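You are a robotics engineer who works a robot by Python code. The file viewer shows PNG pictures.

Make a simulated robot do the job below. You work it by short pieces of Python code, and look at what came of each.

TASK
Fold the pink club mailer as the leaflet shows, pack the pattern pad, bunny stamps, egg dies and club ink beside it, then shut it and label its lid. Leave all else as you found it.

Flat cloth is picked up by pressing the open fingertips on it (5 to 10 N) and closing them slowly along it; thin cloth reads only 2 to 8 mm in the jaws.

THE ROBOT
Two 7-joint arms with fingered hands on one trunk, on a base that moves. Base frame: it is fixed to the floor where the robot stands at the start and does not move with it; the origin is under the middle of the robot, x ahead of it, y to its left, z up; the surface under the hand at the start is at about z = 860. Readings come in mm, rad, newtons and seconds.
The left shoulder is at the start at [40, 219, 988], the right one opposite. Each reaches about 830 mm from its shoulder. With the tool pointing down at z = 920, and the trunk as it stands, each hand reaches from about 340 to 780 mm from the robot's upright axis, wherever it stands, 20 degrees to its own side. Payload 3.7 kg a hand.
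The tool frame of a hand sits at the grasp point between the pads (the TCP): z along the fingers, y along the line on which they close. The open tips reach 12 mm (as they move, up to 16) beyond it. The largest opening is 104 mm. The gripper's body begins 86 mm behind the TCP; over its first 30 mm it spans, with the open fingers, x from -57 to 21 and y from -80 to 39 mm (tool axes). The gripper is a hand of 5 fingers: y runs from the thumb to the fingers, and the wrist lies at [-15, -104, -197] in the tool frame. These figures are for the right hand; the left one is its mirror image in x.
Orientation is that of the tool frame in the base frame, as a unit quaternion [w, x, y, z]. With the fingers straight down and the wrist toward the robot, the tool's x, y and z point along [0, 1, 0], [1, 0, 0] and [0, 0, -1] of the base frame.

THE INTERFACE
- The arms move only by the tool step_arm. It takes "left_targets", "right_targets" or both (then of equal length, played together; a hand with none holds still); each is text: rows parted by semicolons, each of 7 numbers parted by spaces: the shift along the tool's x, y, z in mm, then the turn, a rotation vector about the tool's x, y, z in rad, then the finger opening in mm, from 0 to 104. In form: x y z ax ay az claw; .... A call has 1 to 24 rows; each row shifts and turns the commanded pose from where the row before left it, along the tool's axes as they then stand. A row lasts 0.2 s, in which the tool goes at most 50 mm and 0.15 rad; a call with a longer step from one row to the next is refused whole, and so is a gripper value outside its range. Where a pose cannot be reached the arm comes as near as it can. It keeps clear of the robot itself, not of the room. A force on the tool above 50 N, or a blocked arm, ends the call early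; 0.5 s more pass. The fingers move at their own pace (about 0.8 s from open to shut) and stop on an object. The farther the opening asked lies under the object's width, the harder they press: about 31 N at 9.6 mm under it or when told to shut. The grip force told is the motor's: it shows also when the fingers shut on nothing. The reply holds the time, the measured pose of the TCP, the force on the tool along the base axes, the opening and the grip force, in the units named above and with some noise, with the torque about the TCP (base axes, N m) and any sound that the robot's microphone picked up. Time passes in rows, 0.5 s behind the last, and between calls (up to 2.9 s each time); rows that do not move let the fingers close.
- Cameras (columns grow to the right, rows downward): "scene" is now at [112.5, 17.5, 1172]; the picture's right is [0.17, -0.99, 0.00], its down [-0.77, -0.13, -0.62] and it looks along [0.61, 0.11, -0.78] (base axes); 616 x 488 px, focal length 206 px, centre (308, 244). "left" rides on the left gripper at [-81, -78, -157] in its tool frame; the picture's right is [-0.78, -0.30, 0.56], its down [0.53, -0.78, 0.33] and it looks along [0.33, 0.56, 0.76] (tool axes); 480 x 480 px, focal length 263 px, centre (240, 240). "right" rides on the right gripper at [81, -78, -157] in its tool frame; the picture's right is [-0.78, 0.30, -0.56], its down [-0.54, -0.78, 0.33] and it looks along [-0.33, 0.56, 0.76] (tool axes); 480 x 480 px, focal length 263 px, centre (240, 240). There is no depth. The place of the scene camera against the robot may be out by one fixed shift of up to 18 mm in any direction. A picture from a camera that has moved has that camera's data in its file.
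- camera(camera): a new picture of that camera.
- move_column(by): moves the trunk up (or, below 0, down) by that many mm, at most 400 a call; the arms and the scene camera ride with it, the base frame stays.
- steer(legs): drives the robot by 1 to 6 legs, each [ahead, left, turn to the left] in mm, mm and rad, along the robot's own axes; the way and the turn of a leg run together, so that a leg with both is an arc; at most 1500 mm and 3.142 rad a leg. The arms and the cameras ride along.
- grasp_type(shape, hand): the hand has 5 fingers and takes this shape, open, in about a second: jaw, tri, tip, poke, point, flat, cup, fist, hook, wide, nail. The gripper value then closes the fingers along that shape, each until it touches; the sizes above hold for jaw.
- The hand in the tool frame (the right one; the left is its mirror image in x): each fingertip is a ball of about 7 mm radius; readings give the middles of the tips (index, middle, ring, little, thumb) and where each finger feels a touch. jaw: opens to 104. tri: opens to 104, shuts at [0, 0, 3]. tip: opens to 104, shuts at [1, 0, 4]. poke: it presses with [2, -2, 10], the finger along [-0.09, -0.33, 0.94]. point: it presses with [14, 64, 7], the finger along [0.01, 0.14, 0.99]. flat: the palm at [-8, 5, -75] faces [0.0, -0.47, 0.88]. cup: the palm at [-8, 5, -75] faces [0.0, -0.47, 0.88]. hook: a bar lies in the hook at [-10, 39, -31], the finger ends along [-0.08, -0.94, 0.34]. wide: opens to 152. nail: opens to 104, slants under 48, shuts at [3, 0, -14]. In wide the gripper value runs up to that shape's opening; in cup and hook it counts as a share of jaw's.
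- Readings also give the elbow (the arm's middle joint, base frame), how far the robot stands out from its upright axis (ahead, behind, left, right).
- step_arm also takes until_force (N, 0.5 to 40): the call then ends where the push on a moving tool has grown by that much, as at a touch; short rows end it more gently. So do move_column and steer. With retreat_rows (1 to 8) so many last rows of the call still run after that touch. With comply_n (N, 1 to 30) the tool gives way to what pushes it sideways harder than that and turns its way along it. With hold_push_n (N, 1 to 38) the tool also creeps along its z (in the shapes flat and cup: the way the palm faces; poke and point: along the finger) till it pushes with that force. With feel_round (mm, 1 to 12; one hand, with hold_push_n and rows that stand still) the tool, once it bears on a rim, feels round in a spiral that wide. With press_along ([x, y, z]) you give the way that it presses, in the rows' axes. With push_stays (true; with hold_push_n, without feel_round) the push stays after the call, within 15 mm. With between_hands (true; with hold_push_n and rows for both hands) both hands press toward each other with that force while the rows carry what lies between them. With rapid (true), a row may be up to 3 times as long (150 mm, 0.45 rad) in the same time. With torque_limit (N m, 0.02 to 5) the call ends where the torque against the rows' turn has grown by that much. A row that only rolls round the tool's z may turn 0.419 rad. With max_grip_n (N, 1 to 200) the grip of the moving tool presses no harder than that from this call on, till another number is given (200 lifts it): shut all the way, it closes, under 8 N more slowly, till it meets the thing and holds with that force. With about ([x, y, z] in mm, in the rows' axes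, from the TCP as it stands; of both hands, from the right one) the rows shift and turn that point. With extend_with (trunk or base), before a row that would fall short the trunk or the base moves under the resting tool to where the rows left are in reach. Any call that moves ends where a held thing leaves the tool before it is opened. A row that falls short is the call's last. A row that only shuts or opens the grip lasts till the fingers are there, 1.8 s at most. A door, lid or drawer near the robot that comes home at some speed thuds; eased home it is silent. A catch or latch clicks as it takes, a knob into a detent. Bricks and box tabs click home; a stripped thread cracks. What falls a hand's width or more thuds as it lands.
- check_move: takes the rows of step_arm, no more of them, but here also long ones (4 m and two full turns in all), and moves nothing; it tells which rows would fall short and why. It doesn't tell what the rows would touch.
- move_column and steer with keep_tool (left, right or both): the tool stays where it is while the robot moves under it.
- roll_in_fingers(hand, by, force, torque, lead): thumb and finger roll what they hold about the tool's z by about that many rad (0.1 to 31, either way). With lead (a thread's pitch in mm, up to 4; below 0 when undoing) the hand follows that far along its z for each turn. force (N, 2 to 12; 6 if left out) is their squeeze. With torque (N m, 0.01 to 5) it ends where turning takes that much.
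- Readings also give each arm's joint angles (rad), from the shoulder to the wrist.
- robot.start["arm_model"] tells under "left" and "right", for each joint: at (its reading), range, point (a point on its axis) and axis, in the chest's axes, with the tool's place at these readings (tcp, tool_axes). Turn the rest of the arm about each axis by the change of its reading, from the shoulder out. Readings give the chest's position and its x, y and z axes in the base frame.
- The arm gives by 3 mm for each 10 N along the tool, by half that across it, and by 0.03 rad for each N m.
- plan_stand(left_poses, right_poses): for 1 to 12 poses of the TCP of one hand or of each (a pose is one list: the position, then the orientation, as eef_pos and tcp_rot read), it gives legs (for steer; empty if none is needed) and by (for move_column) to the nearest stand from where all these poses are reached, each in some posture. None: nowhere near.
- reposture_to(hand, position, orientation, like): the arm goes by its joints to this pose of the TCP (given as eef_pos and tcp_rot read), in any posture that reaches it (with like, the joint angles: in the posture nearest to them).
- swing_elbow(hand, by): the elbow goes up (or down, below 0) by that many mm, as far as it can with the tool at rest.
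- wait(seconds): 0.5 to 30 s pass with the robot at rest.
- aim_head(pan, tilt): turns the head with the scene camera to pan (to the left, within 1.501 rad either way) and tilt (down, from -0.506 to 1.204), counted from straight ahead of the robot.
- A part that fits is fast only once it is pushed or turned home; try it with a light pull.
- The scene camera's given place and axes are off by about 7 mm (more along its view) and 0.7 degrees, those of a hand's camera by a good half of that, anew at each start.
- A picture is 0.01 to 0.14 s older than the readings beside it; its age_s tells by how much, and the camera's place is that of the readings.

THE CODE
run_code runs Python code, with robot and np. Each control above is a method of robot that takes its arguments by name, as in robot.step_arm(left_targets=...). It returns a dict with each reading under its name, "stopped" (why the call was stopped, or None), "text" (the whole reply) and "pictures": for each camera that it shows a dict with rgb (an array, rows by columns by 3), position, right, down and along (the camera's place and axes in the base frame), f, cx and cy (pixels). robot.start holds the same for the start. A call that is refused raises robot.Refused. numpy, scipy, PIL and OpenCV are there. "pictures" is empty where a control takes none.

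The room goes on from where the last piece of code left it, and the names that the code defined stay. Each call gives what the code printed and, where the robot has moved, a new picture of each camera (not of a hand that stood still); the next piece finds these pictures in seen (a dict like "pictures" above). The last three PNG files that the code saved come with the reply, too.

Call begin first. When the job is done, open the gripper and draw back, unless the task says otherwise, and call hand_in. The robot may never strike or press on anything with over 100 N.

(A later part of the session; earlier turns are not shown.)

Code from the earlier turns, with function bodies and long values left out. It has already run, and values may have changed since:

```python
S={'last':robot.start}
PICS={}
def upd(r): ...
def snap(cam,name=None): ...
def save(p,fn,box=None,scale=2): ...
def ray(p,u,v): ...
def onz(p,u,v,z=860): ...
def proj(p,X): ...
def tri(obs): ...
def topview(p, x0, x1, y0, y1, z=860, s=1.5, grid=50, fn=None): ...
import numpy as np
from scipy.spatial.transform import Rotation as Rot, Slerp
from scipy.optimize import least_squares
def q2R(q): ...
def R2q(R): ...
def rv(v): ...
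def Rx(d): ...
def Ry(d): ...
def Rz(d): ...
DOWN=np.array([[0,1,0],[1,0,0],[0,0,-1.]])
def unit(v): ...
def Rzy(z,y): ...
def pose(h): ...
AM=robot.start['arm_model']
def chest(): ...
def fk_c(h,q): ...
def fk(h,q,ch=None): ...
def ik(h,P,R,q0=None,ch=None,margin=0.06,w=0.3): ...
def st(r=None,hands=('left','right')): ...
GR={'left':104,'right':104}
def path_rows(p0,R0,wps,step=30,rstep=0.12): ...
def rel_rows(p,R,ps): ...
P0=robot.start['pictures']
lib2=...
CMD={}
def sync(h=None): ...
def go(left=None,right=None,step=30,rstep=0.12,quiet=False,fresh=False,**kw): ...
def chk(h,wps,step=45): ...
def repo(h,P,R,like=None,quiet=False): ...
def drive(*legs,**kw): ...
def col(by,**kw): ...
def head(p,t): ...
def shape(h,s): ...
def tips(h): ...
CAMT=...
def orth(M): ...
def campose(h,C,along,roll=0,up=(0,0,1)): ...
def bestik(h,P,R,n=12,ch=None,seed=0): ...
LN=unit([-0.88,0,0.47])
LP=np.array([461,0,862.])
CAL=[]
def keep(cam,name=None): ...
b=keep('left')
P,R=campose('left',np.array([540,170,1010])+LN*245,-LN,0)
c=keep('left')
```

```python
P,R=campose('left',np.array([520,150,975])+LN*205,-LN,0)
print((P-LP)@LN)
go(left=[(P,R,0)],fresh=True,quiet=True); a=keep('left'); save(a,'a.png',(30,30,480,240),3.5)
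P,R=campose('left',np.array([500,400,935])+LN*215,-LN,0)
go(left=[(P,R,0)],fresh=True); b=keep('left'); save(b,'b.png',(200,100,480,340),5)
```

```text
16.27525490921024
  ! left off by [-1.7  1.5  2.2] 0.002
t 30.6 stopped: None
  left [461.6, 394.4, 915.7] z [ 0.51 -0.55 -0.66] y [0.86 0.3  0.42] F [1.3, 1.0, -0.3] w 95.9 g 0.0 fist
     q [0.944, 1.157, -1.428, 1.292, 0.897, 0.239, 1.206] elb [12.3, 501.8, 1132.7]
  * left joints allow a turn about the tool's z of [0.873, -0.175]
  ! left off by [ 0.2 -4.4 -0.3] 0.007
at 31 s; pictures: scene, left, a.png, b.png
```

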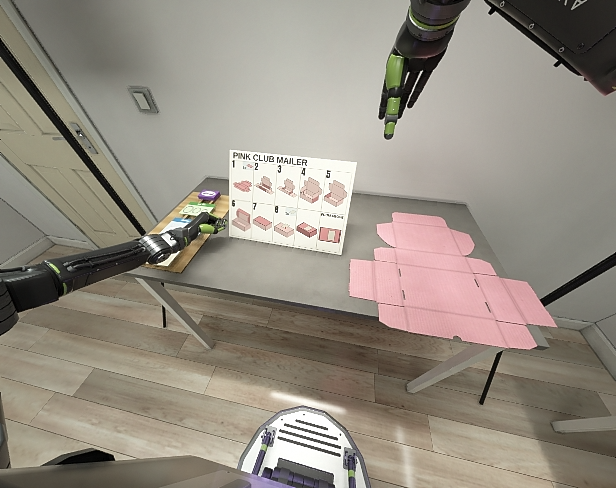

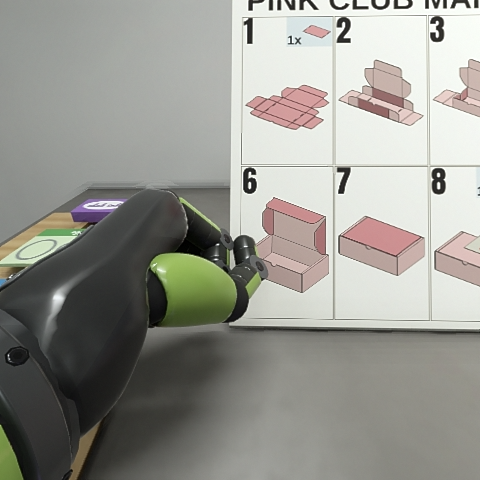

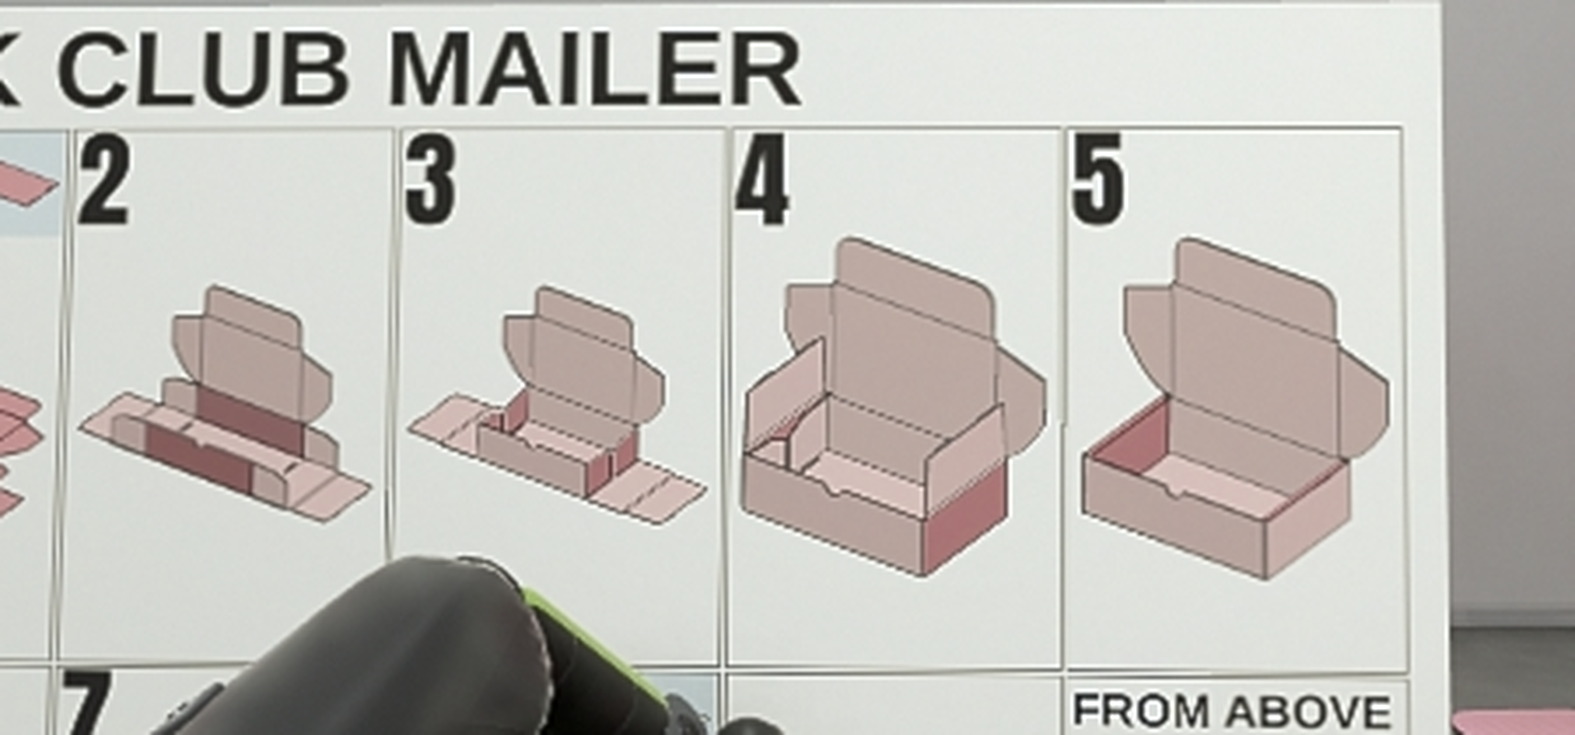

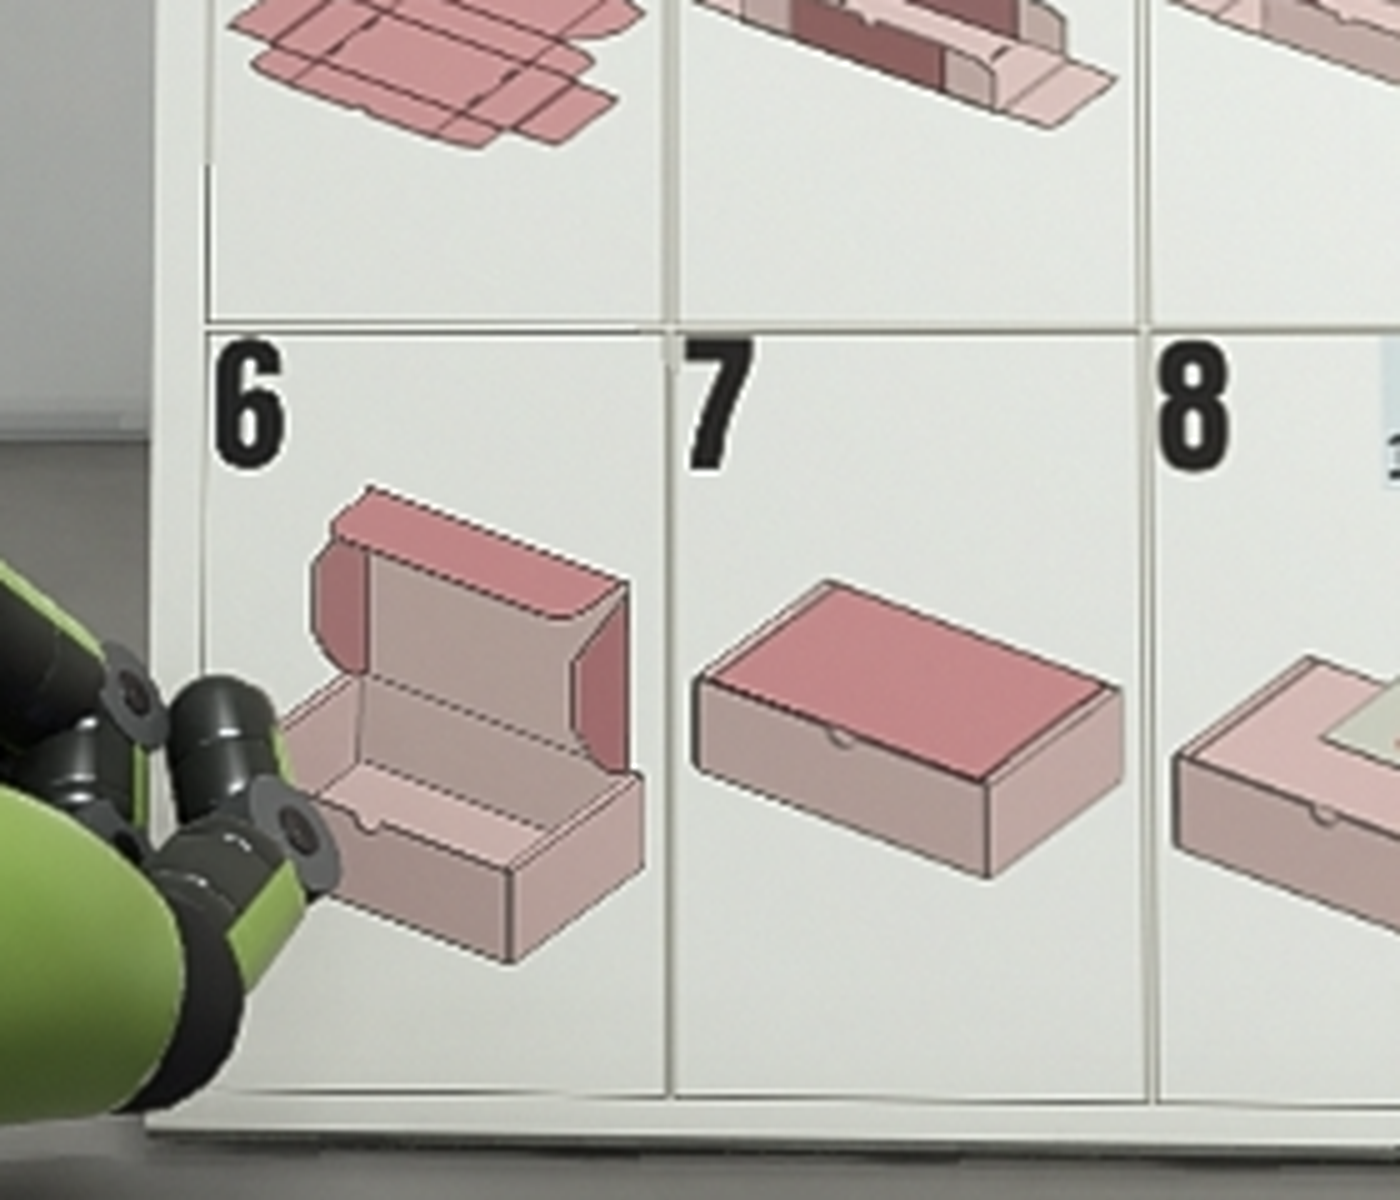

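```python
P,R=campose('left',np.array([533,300,998])+LN*340,-LN,0)
go(left=[(P+[0,0,30],R,0)],fresh=True,quiet=True); keep('left')
C0=np.array([533,200,998.])
for C,tgt,roll in [([260,380,1200],[533,260,960],-35),([270,60,1200],[533,250,950],-20),([300,250,1300],[533,300,930],35),([260,430,1150],[533,280,950],40)]:
    P,R=campose('left',C,np.array(tgt)-C,roll)
    q,e,er=ik('left',P,R); print(P,round((P-LP)@LN),e,er,q)
    if e<1 and (P-LP)@LN>60:
        go(left=[(P,R,0)],fresh=True,quiet=True); robot.wait(seconds=0.5); upd(robot.wait(seconds=0.5)); keep('left')
st()
```

```text
[ 370.923  308.234 1059.146] 172 0.010869826171130751 4.247615609617296e-05 [ 0.109  1.161 -0.058  1.857  1.607 -0.564  0.833]
[ 383.564  125.87  1058.372] 161 0.0010636021494226846 1.0644643364113039e-05 [ 0.601  0.261 -0.788  2.125 -0.522 -1.827  1.981]
  ! left off by [2.1 1.4 2. ] 0.008
[ 372.416  285.042 1124.438] 202 0.0006423737393844571 6.355774652058726e-06 [ 0.919  0.661 -0.14   1.779  0.946 -1.862  0.501]
[ 397.381  379.109 1024.181] 133 0.011696188078048012 4.548213558475993e-05 [ 0.705  0.949 -0.249  1.254  1.782 -1.312 -0.875]
t 46.6 stopped: None
  left [397.0, 378.6, 1023.2] z [ 0.17 -0.33 -0.93] y [ 0.65 -0.67  0.36] F [-0.4, 0.8, -0.2] w 95.9 g 0.1 fist
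     q [0.684, 0.909, -0.164, 1.272, 1.716, -1.36, -0.857] elb [33.5, 464.4, 1078.3]
  right [437.9, -49.7, 1282.8] z [-0. -0. -1.] y [ 1. -0. -0.] F [0.7, -0.1, 0.4] w 103.6 g 0.1 jaw
     q [2.007, 0.243, -1.374, 1.138, -1.817, 1.614, -2.272] elb [172.4, -276.4, 1354.4]
  * left_mean force [-0.08, -0.03, 0.11]
  * right_mean force [0.67, 0.36, 0.37]
at 47 s; pictures: scene, left
```

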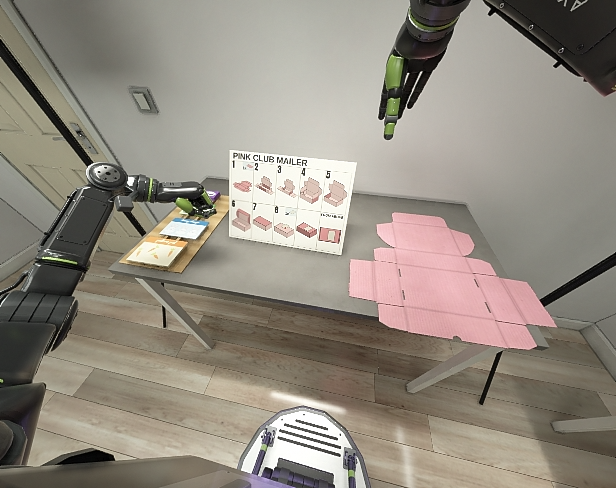

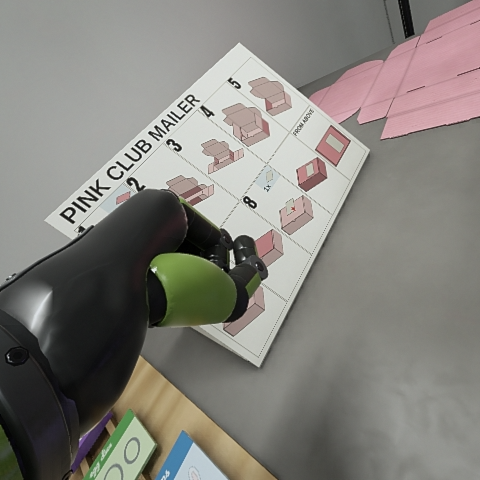

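```python
for i,(C,tgt,roll) in enumerate([([300,480,1200],[430,740,890],0),([420,520,1250],[560,760,890],10),([200,430,1080],[400,720,890],0)]):
    P,R=campose('left',C,np.array(tgt)-C,roll)
    q,e,er=ik('left',P,R); print(P,round((P-LP)@LN),e,er,q)
```

```text
[ 347.774  572.823 1037.533] 183 0.0029879646099612495 1.6310991970210968e-05 [ 0.265  0.664  0.409  1.849  0.132 -1.425  1.261]
[ 460.43   598.984 1078.475] 102 0.0004882571199586888 8.167749620596973e-06 [ 0.87   0.808 -0.029  1.198  0.347 -1.317  1.028]
[286.474 553.242 959.055] 200 0.030114005510891072 6.493734025090685e-05 [ 0.043  0.086  0.802  2.009  0.165 -0.808  0.593]
at 47 s; pictures: none, as the robot has not moved
```

```python
IT=[]
for i,(C,tgt,roll) in enumerate([([300,530,1200],[430,800,890],0),([420,560,1230],[560,800,890],10),([170,470,1080],[360,800,910],0)]):
    P,R=campose('left',C,np.array(tgt)-C,roll)
    q,e,er=ik('left',P,R); print(P,e,q)
    if e<1:
        go(left=[(P,R,0)],fresh=True,quiet=True); upd(robot.wait(seconds=0.5)); IT.append(keep('left')); save(IT[-1],'abc'[i]+'.png',scale=2.3)
st()
```

```text
[ 347.448  625.738 1039.137] 0.011481074311612039 [ 0.317  0.669  0.499  1.701  0.151 -1.327  1.13 ]
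[ 462.818  643.078 1061.007] 0.0010345695009901885 [ 0.9    0.797  0.038  1.026  0.324 -1.175  0.898]
  ! left off by [-1.6 -2.6  1.2] 0.004
[250.47  607.323 970.633] 0.0006621979267546164 [-0.149  0.274  0.795  1.978  0.111 -0.689  0.894]
  ! left off by [ 2.   1.8 -2.1] 0.005
t 56.3 stopped: None
  left [252.2, 608.7, 968.7] z [ 0.76  0.2  -0.62] y [0.16 0.86 0.48] F [0.3, 0.0, -0.2] w 95.9 g 0.1 fist
     q [-0.363, 0.506, 0.651, 1.97, -0.094, -0.682, 1.408] elb [-191.4, 383.9, 956.4]
  right [437.7, -50.0, 1282.8] z [-0. -0. -1.] y [ 1. -0. -0.] F [0.8, -0.7, 0.2] w 103.6 g 0.0 jaw
     q [2.007, 0.239, -1.375, 1.127, -1.817, 1.613, -2.278] elb [169.3, -274.2, 1350.2]
  * left_mean force [-0.02, -0.07, -0.11]
  * right_mean force [-0.15, 0.17, 0.0]
at 56 s; pictures: scene, left, a.png, b.png, c.png
```

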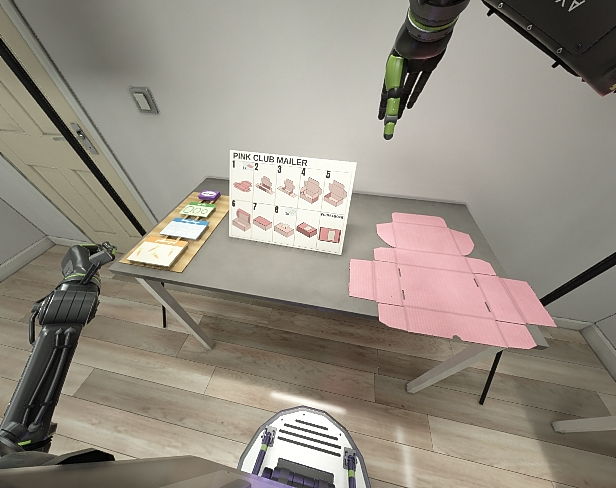

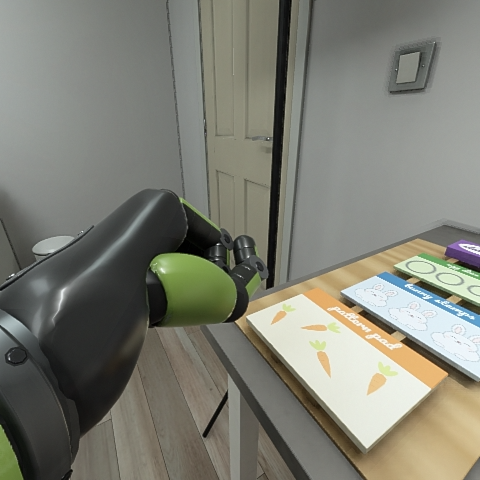

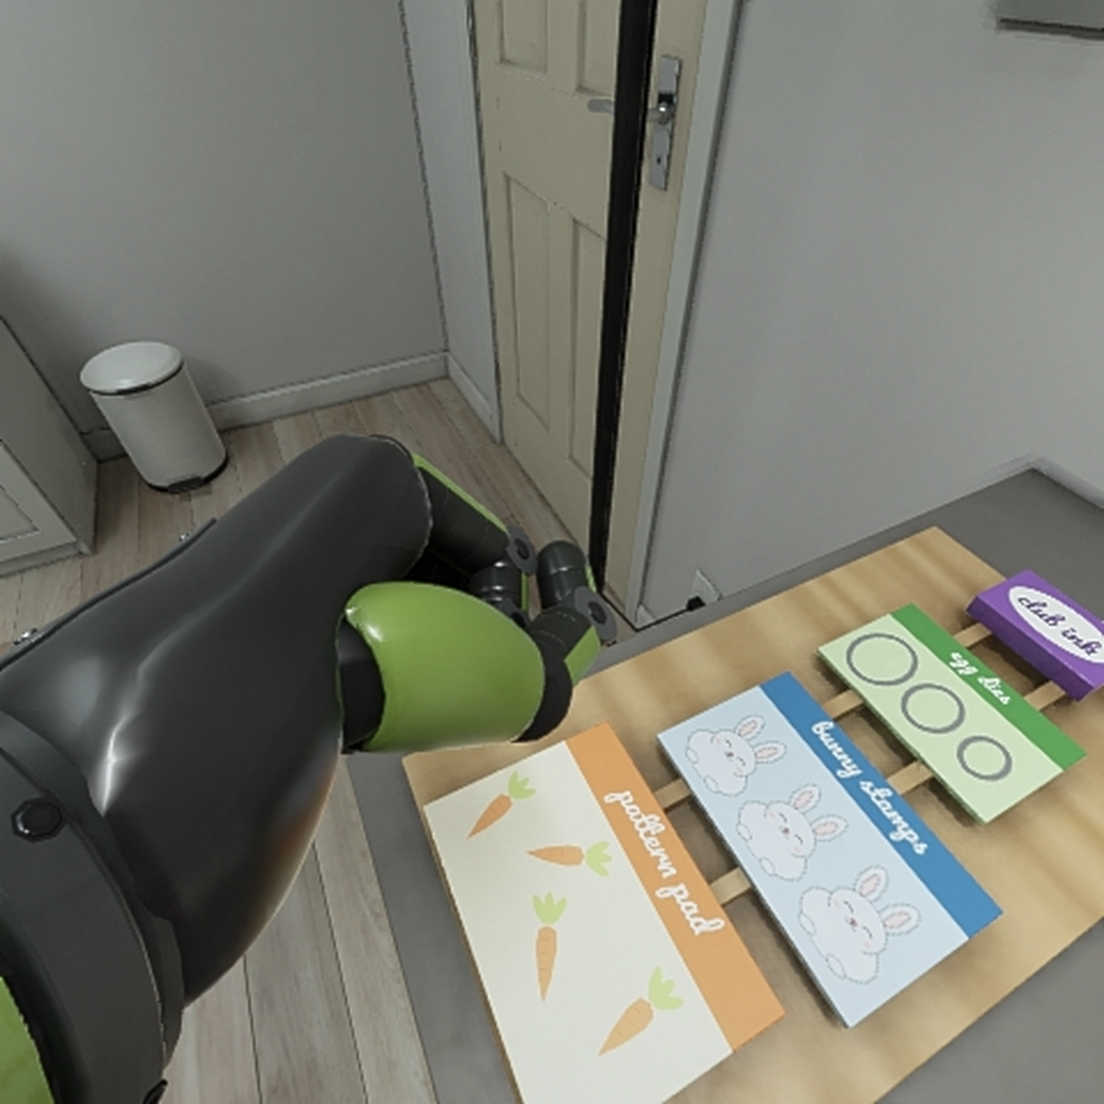

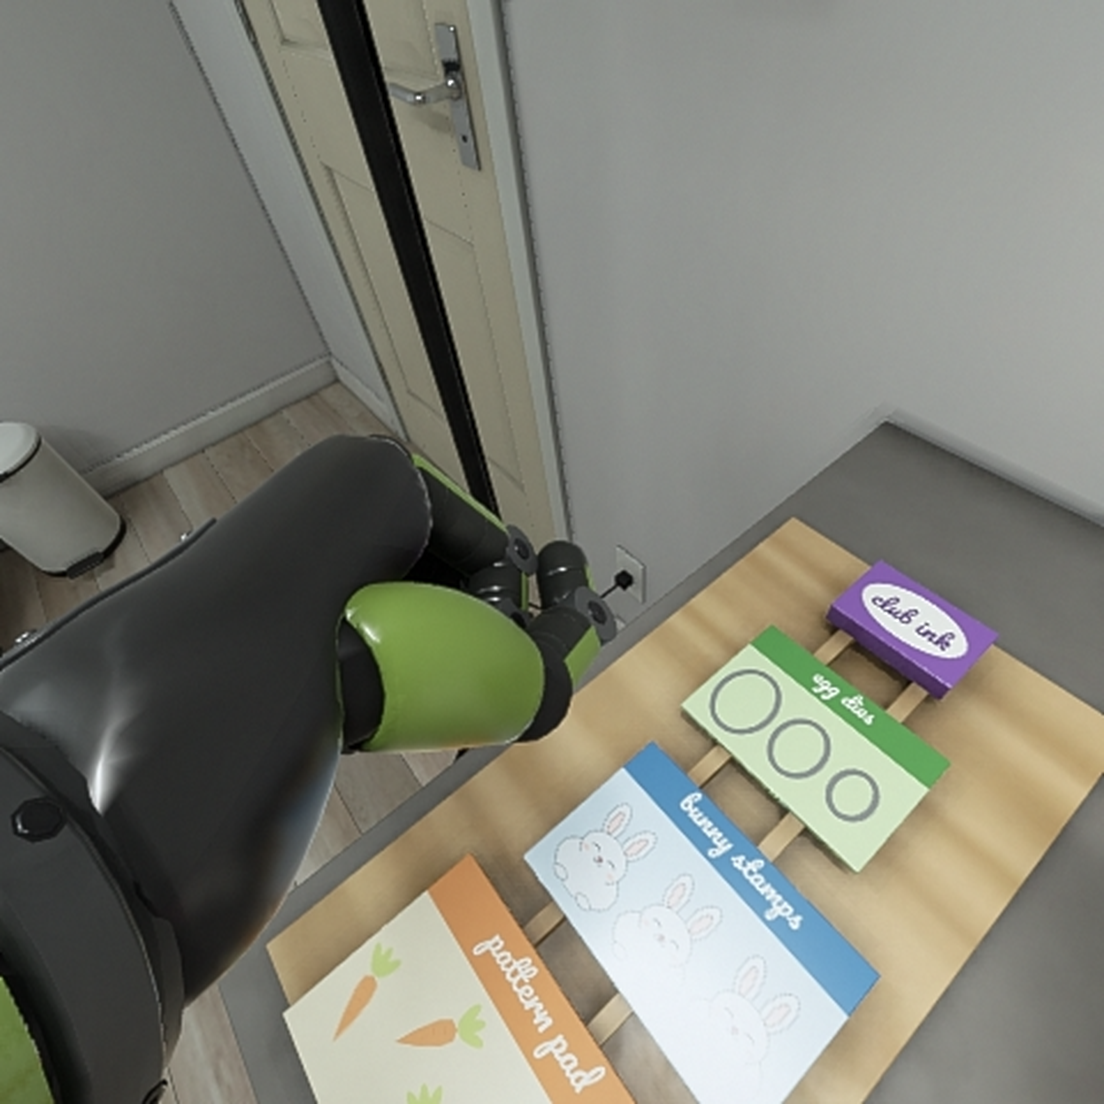

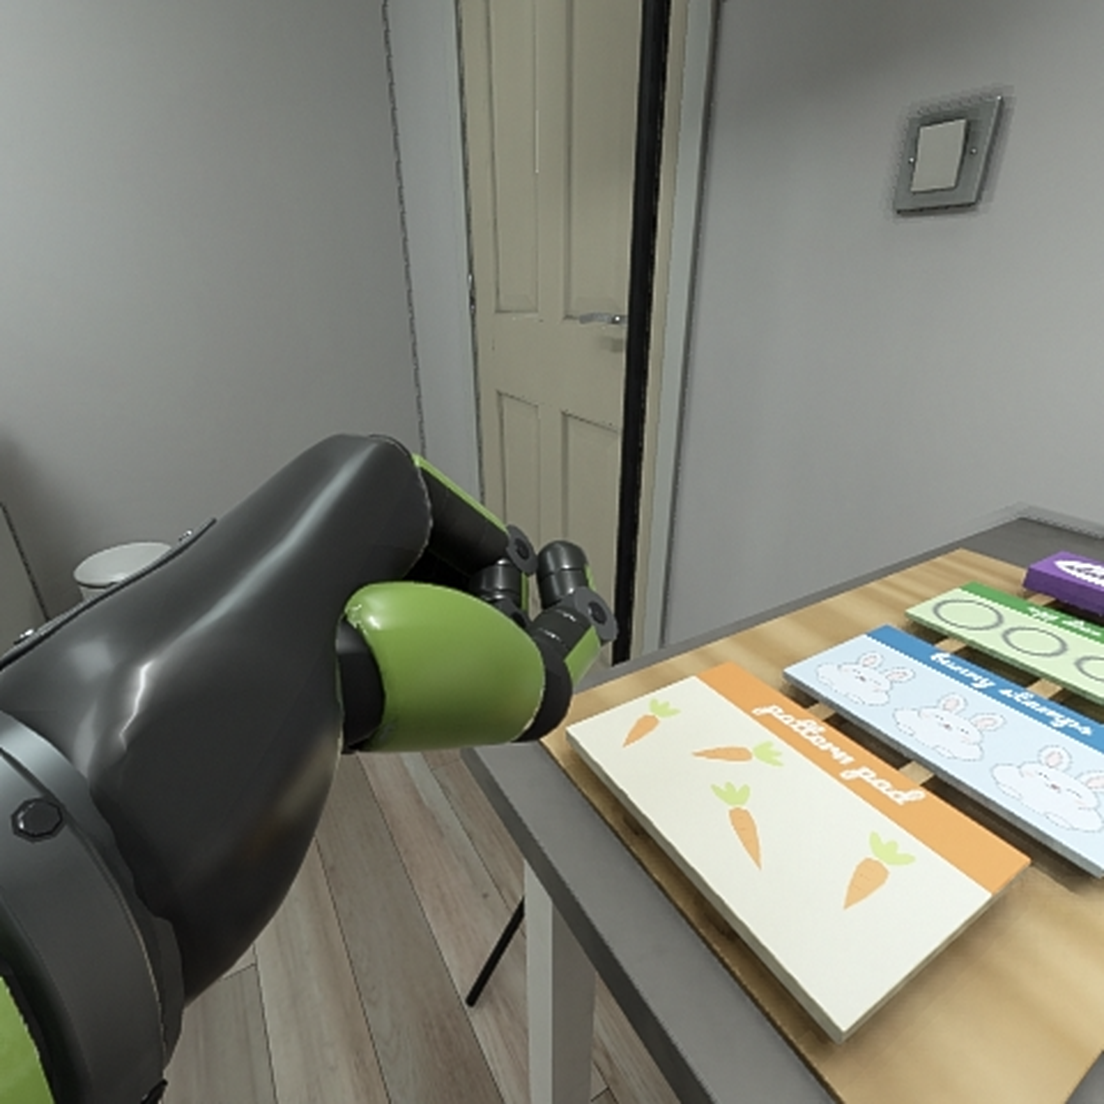

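```python
Rn=DOWN.copy(); Rn=Ry(-35)@DOWN
print(Rn)
go(left=[([280,560,1100],pose('left')[1],0),([330,380,1200],Rz(-10)@Rn,0)],fresh=True)
shape('right','fist')
P,R=campose('right',[270,-40,1250],np.array([533,120,980])-[270,-40,1250],0)
print(P,(P-LP)@LN)
for b in bestik('right',P,R): print(b)
```

```text
[[ 0.     0.819  0.574]
 [ 1.     0.     0.   ]
 [ 0.     0.574 -0.819]]
t 60.0 stopped: None
  left [327.7, 380.7, 1201.4] z [ 0.56 -0.1  -0.82] y [ 0.81 -0.15  0.57] F [-0.3, -0.1, -0.1] w 95.9 g 0.0 fist
     q [-0.438, 1.421, 0.864, 2.129, 1.257, -0.805, 0.4] elb [-112.1, 535.4, 1181.0]
  * left joints allow a turn about the tool's z of [3.316, -2.443]
  ! left off by [-2.3  0.7  1.4] 0.004
right fist [[5.8, -6.6, -53.9], [-10.0, -8.7, -51.0], [-25.1, -10.0, -60.6], [-37.9, -10.7, -59.4], [19.8, 21.1, -19.1]] 0.0 None
[ 371.358   23.249 1098.276] 190.38294179490885
(0.63, array([ 1.48,  0.69, -1.46,  1.88, -2.13,  0.65, -1.78]), array([ 147., -405., 1195.]))
(0.63, array([ 1.23,  0.63, -1.14,  1.88, -2.14,  0.84, -1.95]), array([ 144., -392., 1135.]))
(0.37, array([ 2.05,  0.56, -2.2 ,  1.88,  0.57, -0.25,  2.21]), array([ 141., -374., 1334.]))
(0.63, array([ 1.3 ,  0.65, -1.23,  1.88,  1.01, -0.78,  1.23]), array([ 145., -397., 1152.]))
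(0.63, array([ 0.84,  0.33, -0.58,  1.88,  0.85, -1.23,  0.84]), array([ 127., -311., 1026.]))
(0.63, array([ 1.29,  0.65, -1.22,  1.88, -2.13,  0.78, -1.91]), array([ 145., -397., 1151.]))
(0.63, array([ 0.82,  0.3 , -0.55,  1.88,  0.83, -1.26,  0.82]), array([ 125., -304., 1021.]))
(0.06, array([ 0.65, -0.34,  0.02,  1.88,  0.4 , -1.68,  0.24]), array([  87., -113.,  991.]))
(0.63, array([ 1.09,  0.57, -0.96,  1.88, -2.17,  0.95, -2.05]), array([ 140., -375., 1099.]))
(0.4, array([ 0.69, -0.  , -0.26,  1.88,  0.65, -1.5 ,  0.55]), array([ 107., -214.,  985.]))
(0.62, array([ 0.91,  0.42, -0.7 ,  1.88, -2.24,  1.14, -2.21]), array([ 132., -337., 1048.]))
(0.06, array([ 0.65, -0.34,  0.02,  1.88,  0.4 , -1.68,  0.24]), array([  87., -113.,  991.]))
at 62 s; pictures: scene, right, left
```

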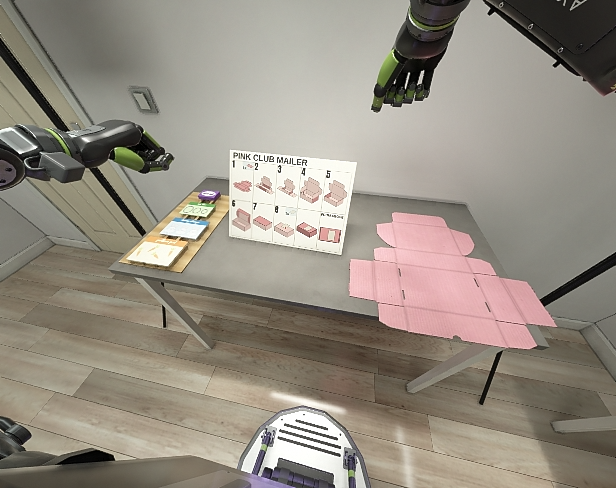

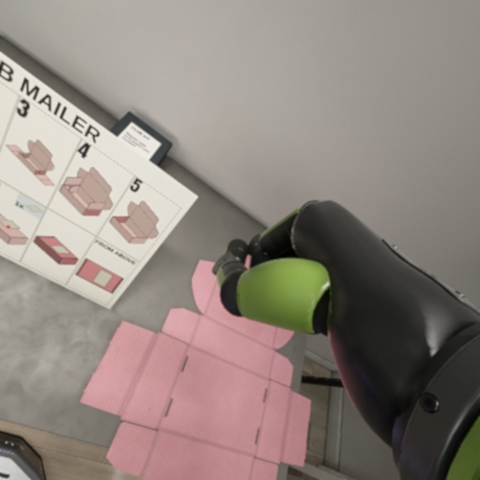

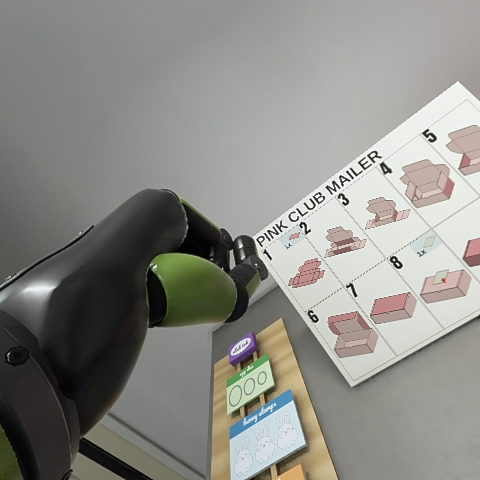

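```python
keep('right');keep('left')
P=np.array([350,-250,1230.]); R=Rz(10)@Rn
q,e,er=ik('right',P,R,[0.3,0.6,-0.3,2.0,0.5,-0.8,0.5]); print(q,e)
repo('right',P,R,q)
keep('right')
for C,tgt,roll in [([270,-40,1250],[533,120,980],0),([250,100,1200],[533,100,960],25),([260,-120,1150],[533,60,950],-35),([320,-50,1300],[500,-50,900],-30),([330,-200,1250],[480,-330,860],-20)]:
    P,R=campose('right',C,np.array(tgt)-C,roll)
    q,e,er=ik('right',P,R); print(P,round((P-LP)@LN),e,er,q)
    if e<1 and (P-LP)@LN>60:
        go(right=[(P,R,0)],fresh=True,quiet=True); upd(robot.wait(seconds=1)); keep('right')
st()
```

```text
[ 0.901  0.867 -0.206  2.244  0.819 -1.475  0.556] 0.0004374687068714477
t 65.9 stopped: None
  right [350.9, -249.8, 1229.9] z [ 0.56  0.1  -0.82] y [0.81 0.14 0.57] F [-0.4, 0.6, -0.1] w 0.0 g 0.1 fist
     q [1.339, 1.264, -0.88, 2.255, 0.902, -1.089, 0.887] elb [1.1, -517.1, 1210.5]
[ 371.358   23.249 1098.276] 190 0.0002771440484692156 4.637231708134612e-07 [ 1.123  0.592 -1.027  1.879  0.968 -0.897  1.12 ]
[ 374.482  116.144 1053.243] 166 0.00048528435432860167 6.2324726022163445e-06 [ 0.844  0.049 -1.117  1.849 -0.197 -1.517  2.146]
[ 392.82   -55.345 1025.611] 137 0.0016301599839836816 2.0391757465347246e-05 [ 0.873  0.634 -0.767  1.743  1.27  -0.902 -0.035]
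[ 369.42   -66.473 1114.042] 200 0.002902079356703111 4.469878365136215e-06 [ 2.077  0.611 -1.975  1.698  1.754 -0.899  1.073]
  ! right off by [ 0.5 -1.2  2.3] 0.001
[ 365.359 -244.932 1065.542] 180 0.0005173562749904531 5.710573847575533e-06 [ 1.998  1.037 -1.985  2.037  1.122 -1.189  2.002]
t 85.0 stopped: None
  left [330.4, 379.6, 1200.9] z [ 0.57 -0.1  -0.82] y [ 0.81 -0.14  0.57] F [-0.2, -0.1, 0.4] w 95.9 g 0.1 fist
     q [-0.421, 1.421, 0.843, 2.126, 1.251, -0.799, 0.403] elb [-108.3, 536.5, 1180.3]
  right [365.6, -245.6, 1064.5] z [ 0.19  0.37 -0.91] y [ 0.74 -0.67 -0.12] F [-0.2, 0.1, -0.5] w 0.0 g 0.1 fist
     q [2.136, 1.004, -2.149, 2.04, 1.154, -1.119, 2.039] elb [49.5, -476.4, 1302.5]
  * left_mean force [-0.11, -0.19, -0.14]
  * right_mean force [0.03, -0.19, 0.1]
at 85 s; pictures: scene, right
```

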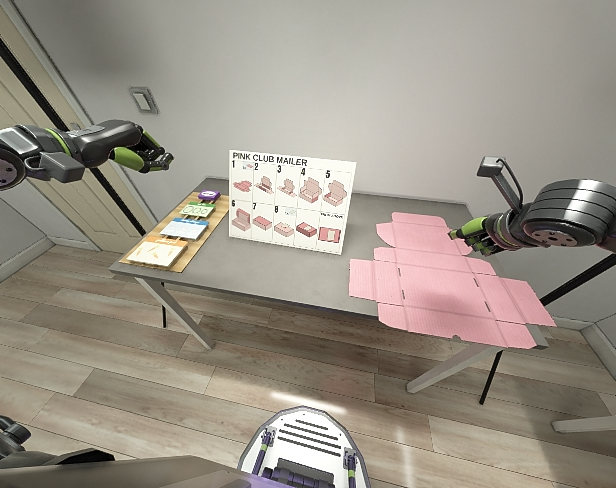

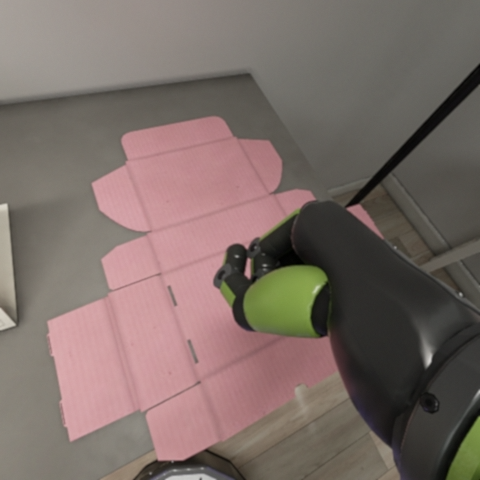

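```python
p=keep('scene')
for n,uv in dict(legR=(410,390),legL=(210,349),baseFront=(304,408),lampR=(482,404),lampL=(164,326),leg3=(552,428)).items(): print(n,onz(p,*uv,0 if n!='baseFront' else 250))
print(p['position'])
drive([0,-200,0])
for pn,tl in[(0.5,0.8),(0.0,0.6),(-0.3,1.0)]:
    head(pn,tl); keep('scene')
keep('left'); keep('right')
```

```text
legR [ 299.031 -500.83     0.   ]
legL [274.07  718.106   0.   ]
baseFront [ 79.221  60.235 250.   ]
lampR [ 310.269 -875.444    0.   ]
lampL [ 346.662 1104.631    0.   ]
leg3 [  273.929 -1188.805     0.   ]
[ -30.9   20.4 1409.4]
base [-145.4, -200.8, -0.004] None
at 91 s; pictures: scene, right, left
```

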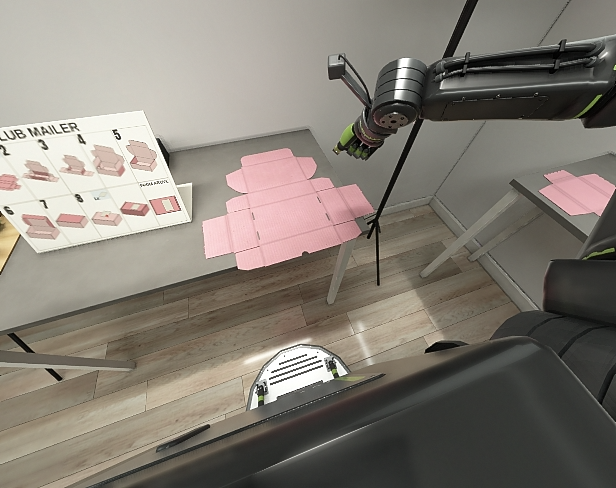

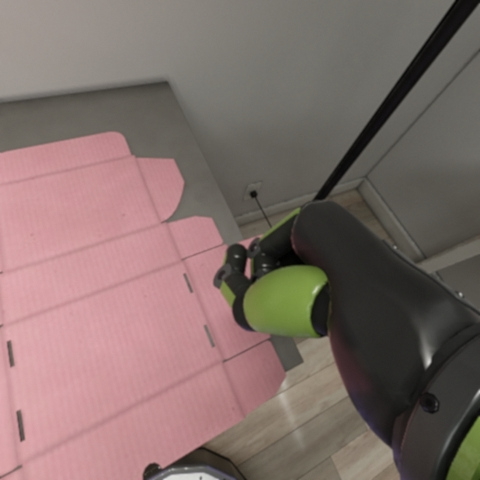

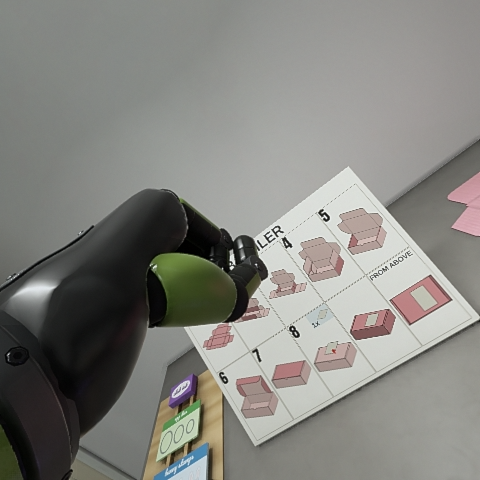

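```python
go(right=[([300,-520,1200],Rz(10)@Rn,0)],fresh=True,quiet=True)
BL=[]
for C,tgt,roll in [([250,-100,1250],[480,-150,860],0),([300,-200,1150],[420,-150,860],20),([330,-250,1300],[480,-200,860],-10)]:
    P,R=campose('left',C,np.array(tgt)-C,roll)
    q,e,er=ik('left',P,R); print(P,round((P-LP)@LN),e,er,q)
```

```text
[ 316.366 -115.674 1069.324] 225 0.0010983202235734942 8.672142796357744e-06 [-1.08   2.26   1.038  2.152  1.112 -0.691  1.858]
[ 339.508 -171.816  963.081] 155 56.02779090562548 0.15137071914915817 [-1.092  2.506  0.821  2.093  0.928 -0.692  2.364]
[ 362.661 -246.781 1109.693] 203 66.47426102831297 0.25815356685279267 [-1.092  2.506  1.229  2.05   1.221 -0.957  2.591]
at 94 s; pictures: scene, right
```

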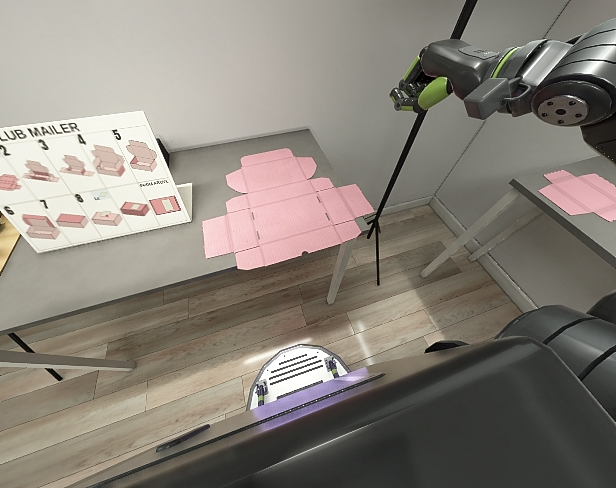

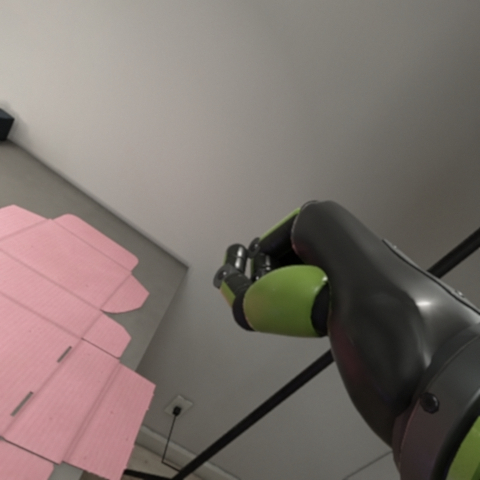

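```python
lib3='''
QN=np.array([1.0,0.55,-0.8,1.8,0.6,-1.0,0.8])
def natik(h,P,R,ch=None,qn=None):
    rg=np.array(AM[h]['range']); ch=ch or chest(); qn=QN if qn is None else np.array(qn)
    mid=rg.mean(1); half=(rg[:,1]-rg[:,0])/2; best=None
    for q0 in (qn,[1.8,0.8,-1.7,1.8,1.0,-1.0,1.5],[0.5,0.3,-0.2,1.8,0.0,-0.8,0.0]):
        def f(q):
            p,r,_=fk(h,q,ch); return np.r_[p-P,200*Rot.from_matrix(r@R.T).as_rotvec(),0.3*(q-qn),2*((q-mid)/half)**6]
        s=least_squares(f,np.array(q0,float),bounds=(rg[:,0]+0.02,rg[:,1]-0.02),max_nfev=60); e=f(s.x)
        if best is None or s.cost<best[3]: best=(s.x,np.linalg.norm(e[:3]),np.linalg.norm(e[3:6])/200,s.cost)
    q=best[0]; return q,round(float(best[1]),1),round(float(best[2]),3),round(float(np.min(np.minimum(q-rg[:,0],rg[:,1]-q))),2)
'''
open('lib3.py','w').write(lib3); exec(lib3)
P,R=campose('left',[250,-100,1280],np.array([480,-150,860])-[250,-100,1280],0)
q=natik('left',P,R); print(q)
drive([0,-100,0])
q=natik('left',P,R); print(q)
repo('left',P,R,q[0]); upd(robot.wait(seconds=0.5)); BL=[keep('left')]
for C,tgt,roll in [([280,-230,1150],[400,-160,860],20),([330,-270,1300],[480,-150,860],0),([300,-360,1150],[420,-320,860],10)]:
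    P,R=campose('left',C,np.array(tgt)-C,roll)
    q,e,er=ik('left',P,R); print(P,round((P-LP)@LN),e,er,q)
    if e<1:
        go(left=[(P,R,0)],fresh=True,quiet=True); upd(robot.wait(seconds=1)); BL.append(keep('left'))
for i,b in enumerate(BL[1:]): save(b,'abc'[i]+'.png',scale=2.3)
```

```text
(array([ 1.247,  0.869, -1.009,  2.142,  1.139, -1.302,  1.513]), 0.0, 0.0, 0.37)
base [-152.1, -296.0, -0.008] None
(array([ 1.024,  1.129, -0.75 ,  2.102,  1.337, -1.217,  1.193]), 0.0, 0.0, 0.41)
t 99.6 stopped: None
  left [311.1, -115.1, 1096.4] z [-0.04 -0.56 -0.83] y [ 0.99  0.09 -0.1 ] F [-0.1, -0.3, -0.5] w 95.9 g 0.0 fist
     q [1.016, 1.121, -0.724, 2.117, 1.33, -1.239, 1.206] elb [29.8, 196.0, 1150.9]
[ 319.488 -194.438  964.339] 173 0.0004301802781078234 4.412868796427187e-06 [ 0.91   0.697 -1.025  2.145  0.602 -1.628  1.847]
[ 365.062 -243.511 1111.95 ] 202 0.0005274347593086856 4.864411461524793e-06 [ 1.429  0.442 -1.156  1.942  0.854 -1.947  2.427]
  ! left off by [ 2.7 -0.7 -2.2] 0.007
[ 340.349 -341.412  962.063] 154 0.00021209761281180546 1.5071098955157733e-06 [ 1.253  0.364 -1.43   1.869  0.684 -1.483  2.157]
at 108 s; pictures: scene, right, left, a.png, b.png, c.png
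```

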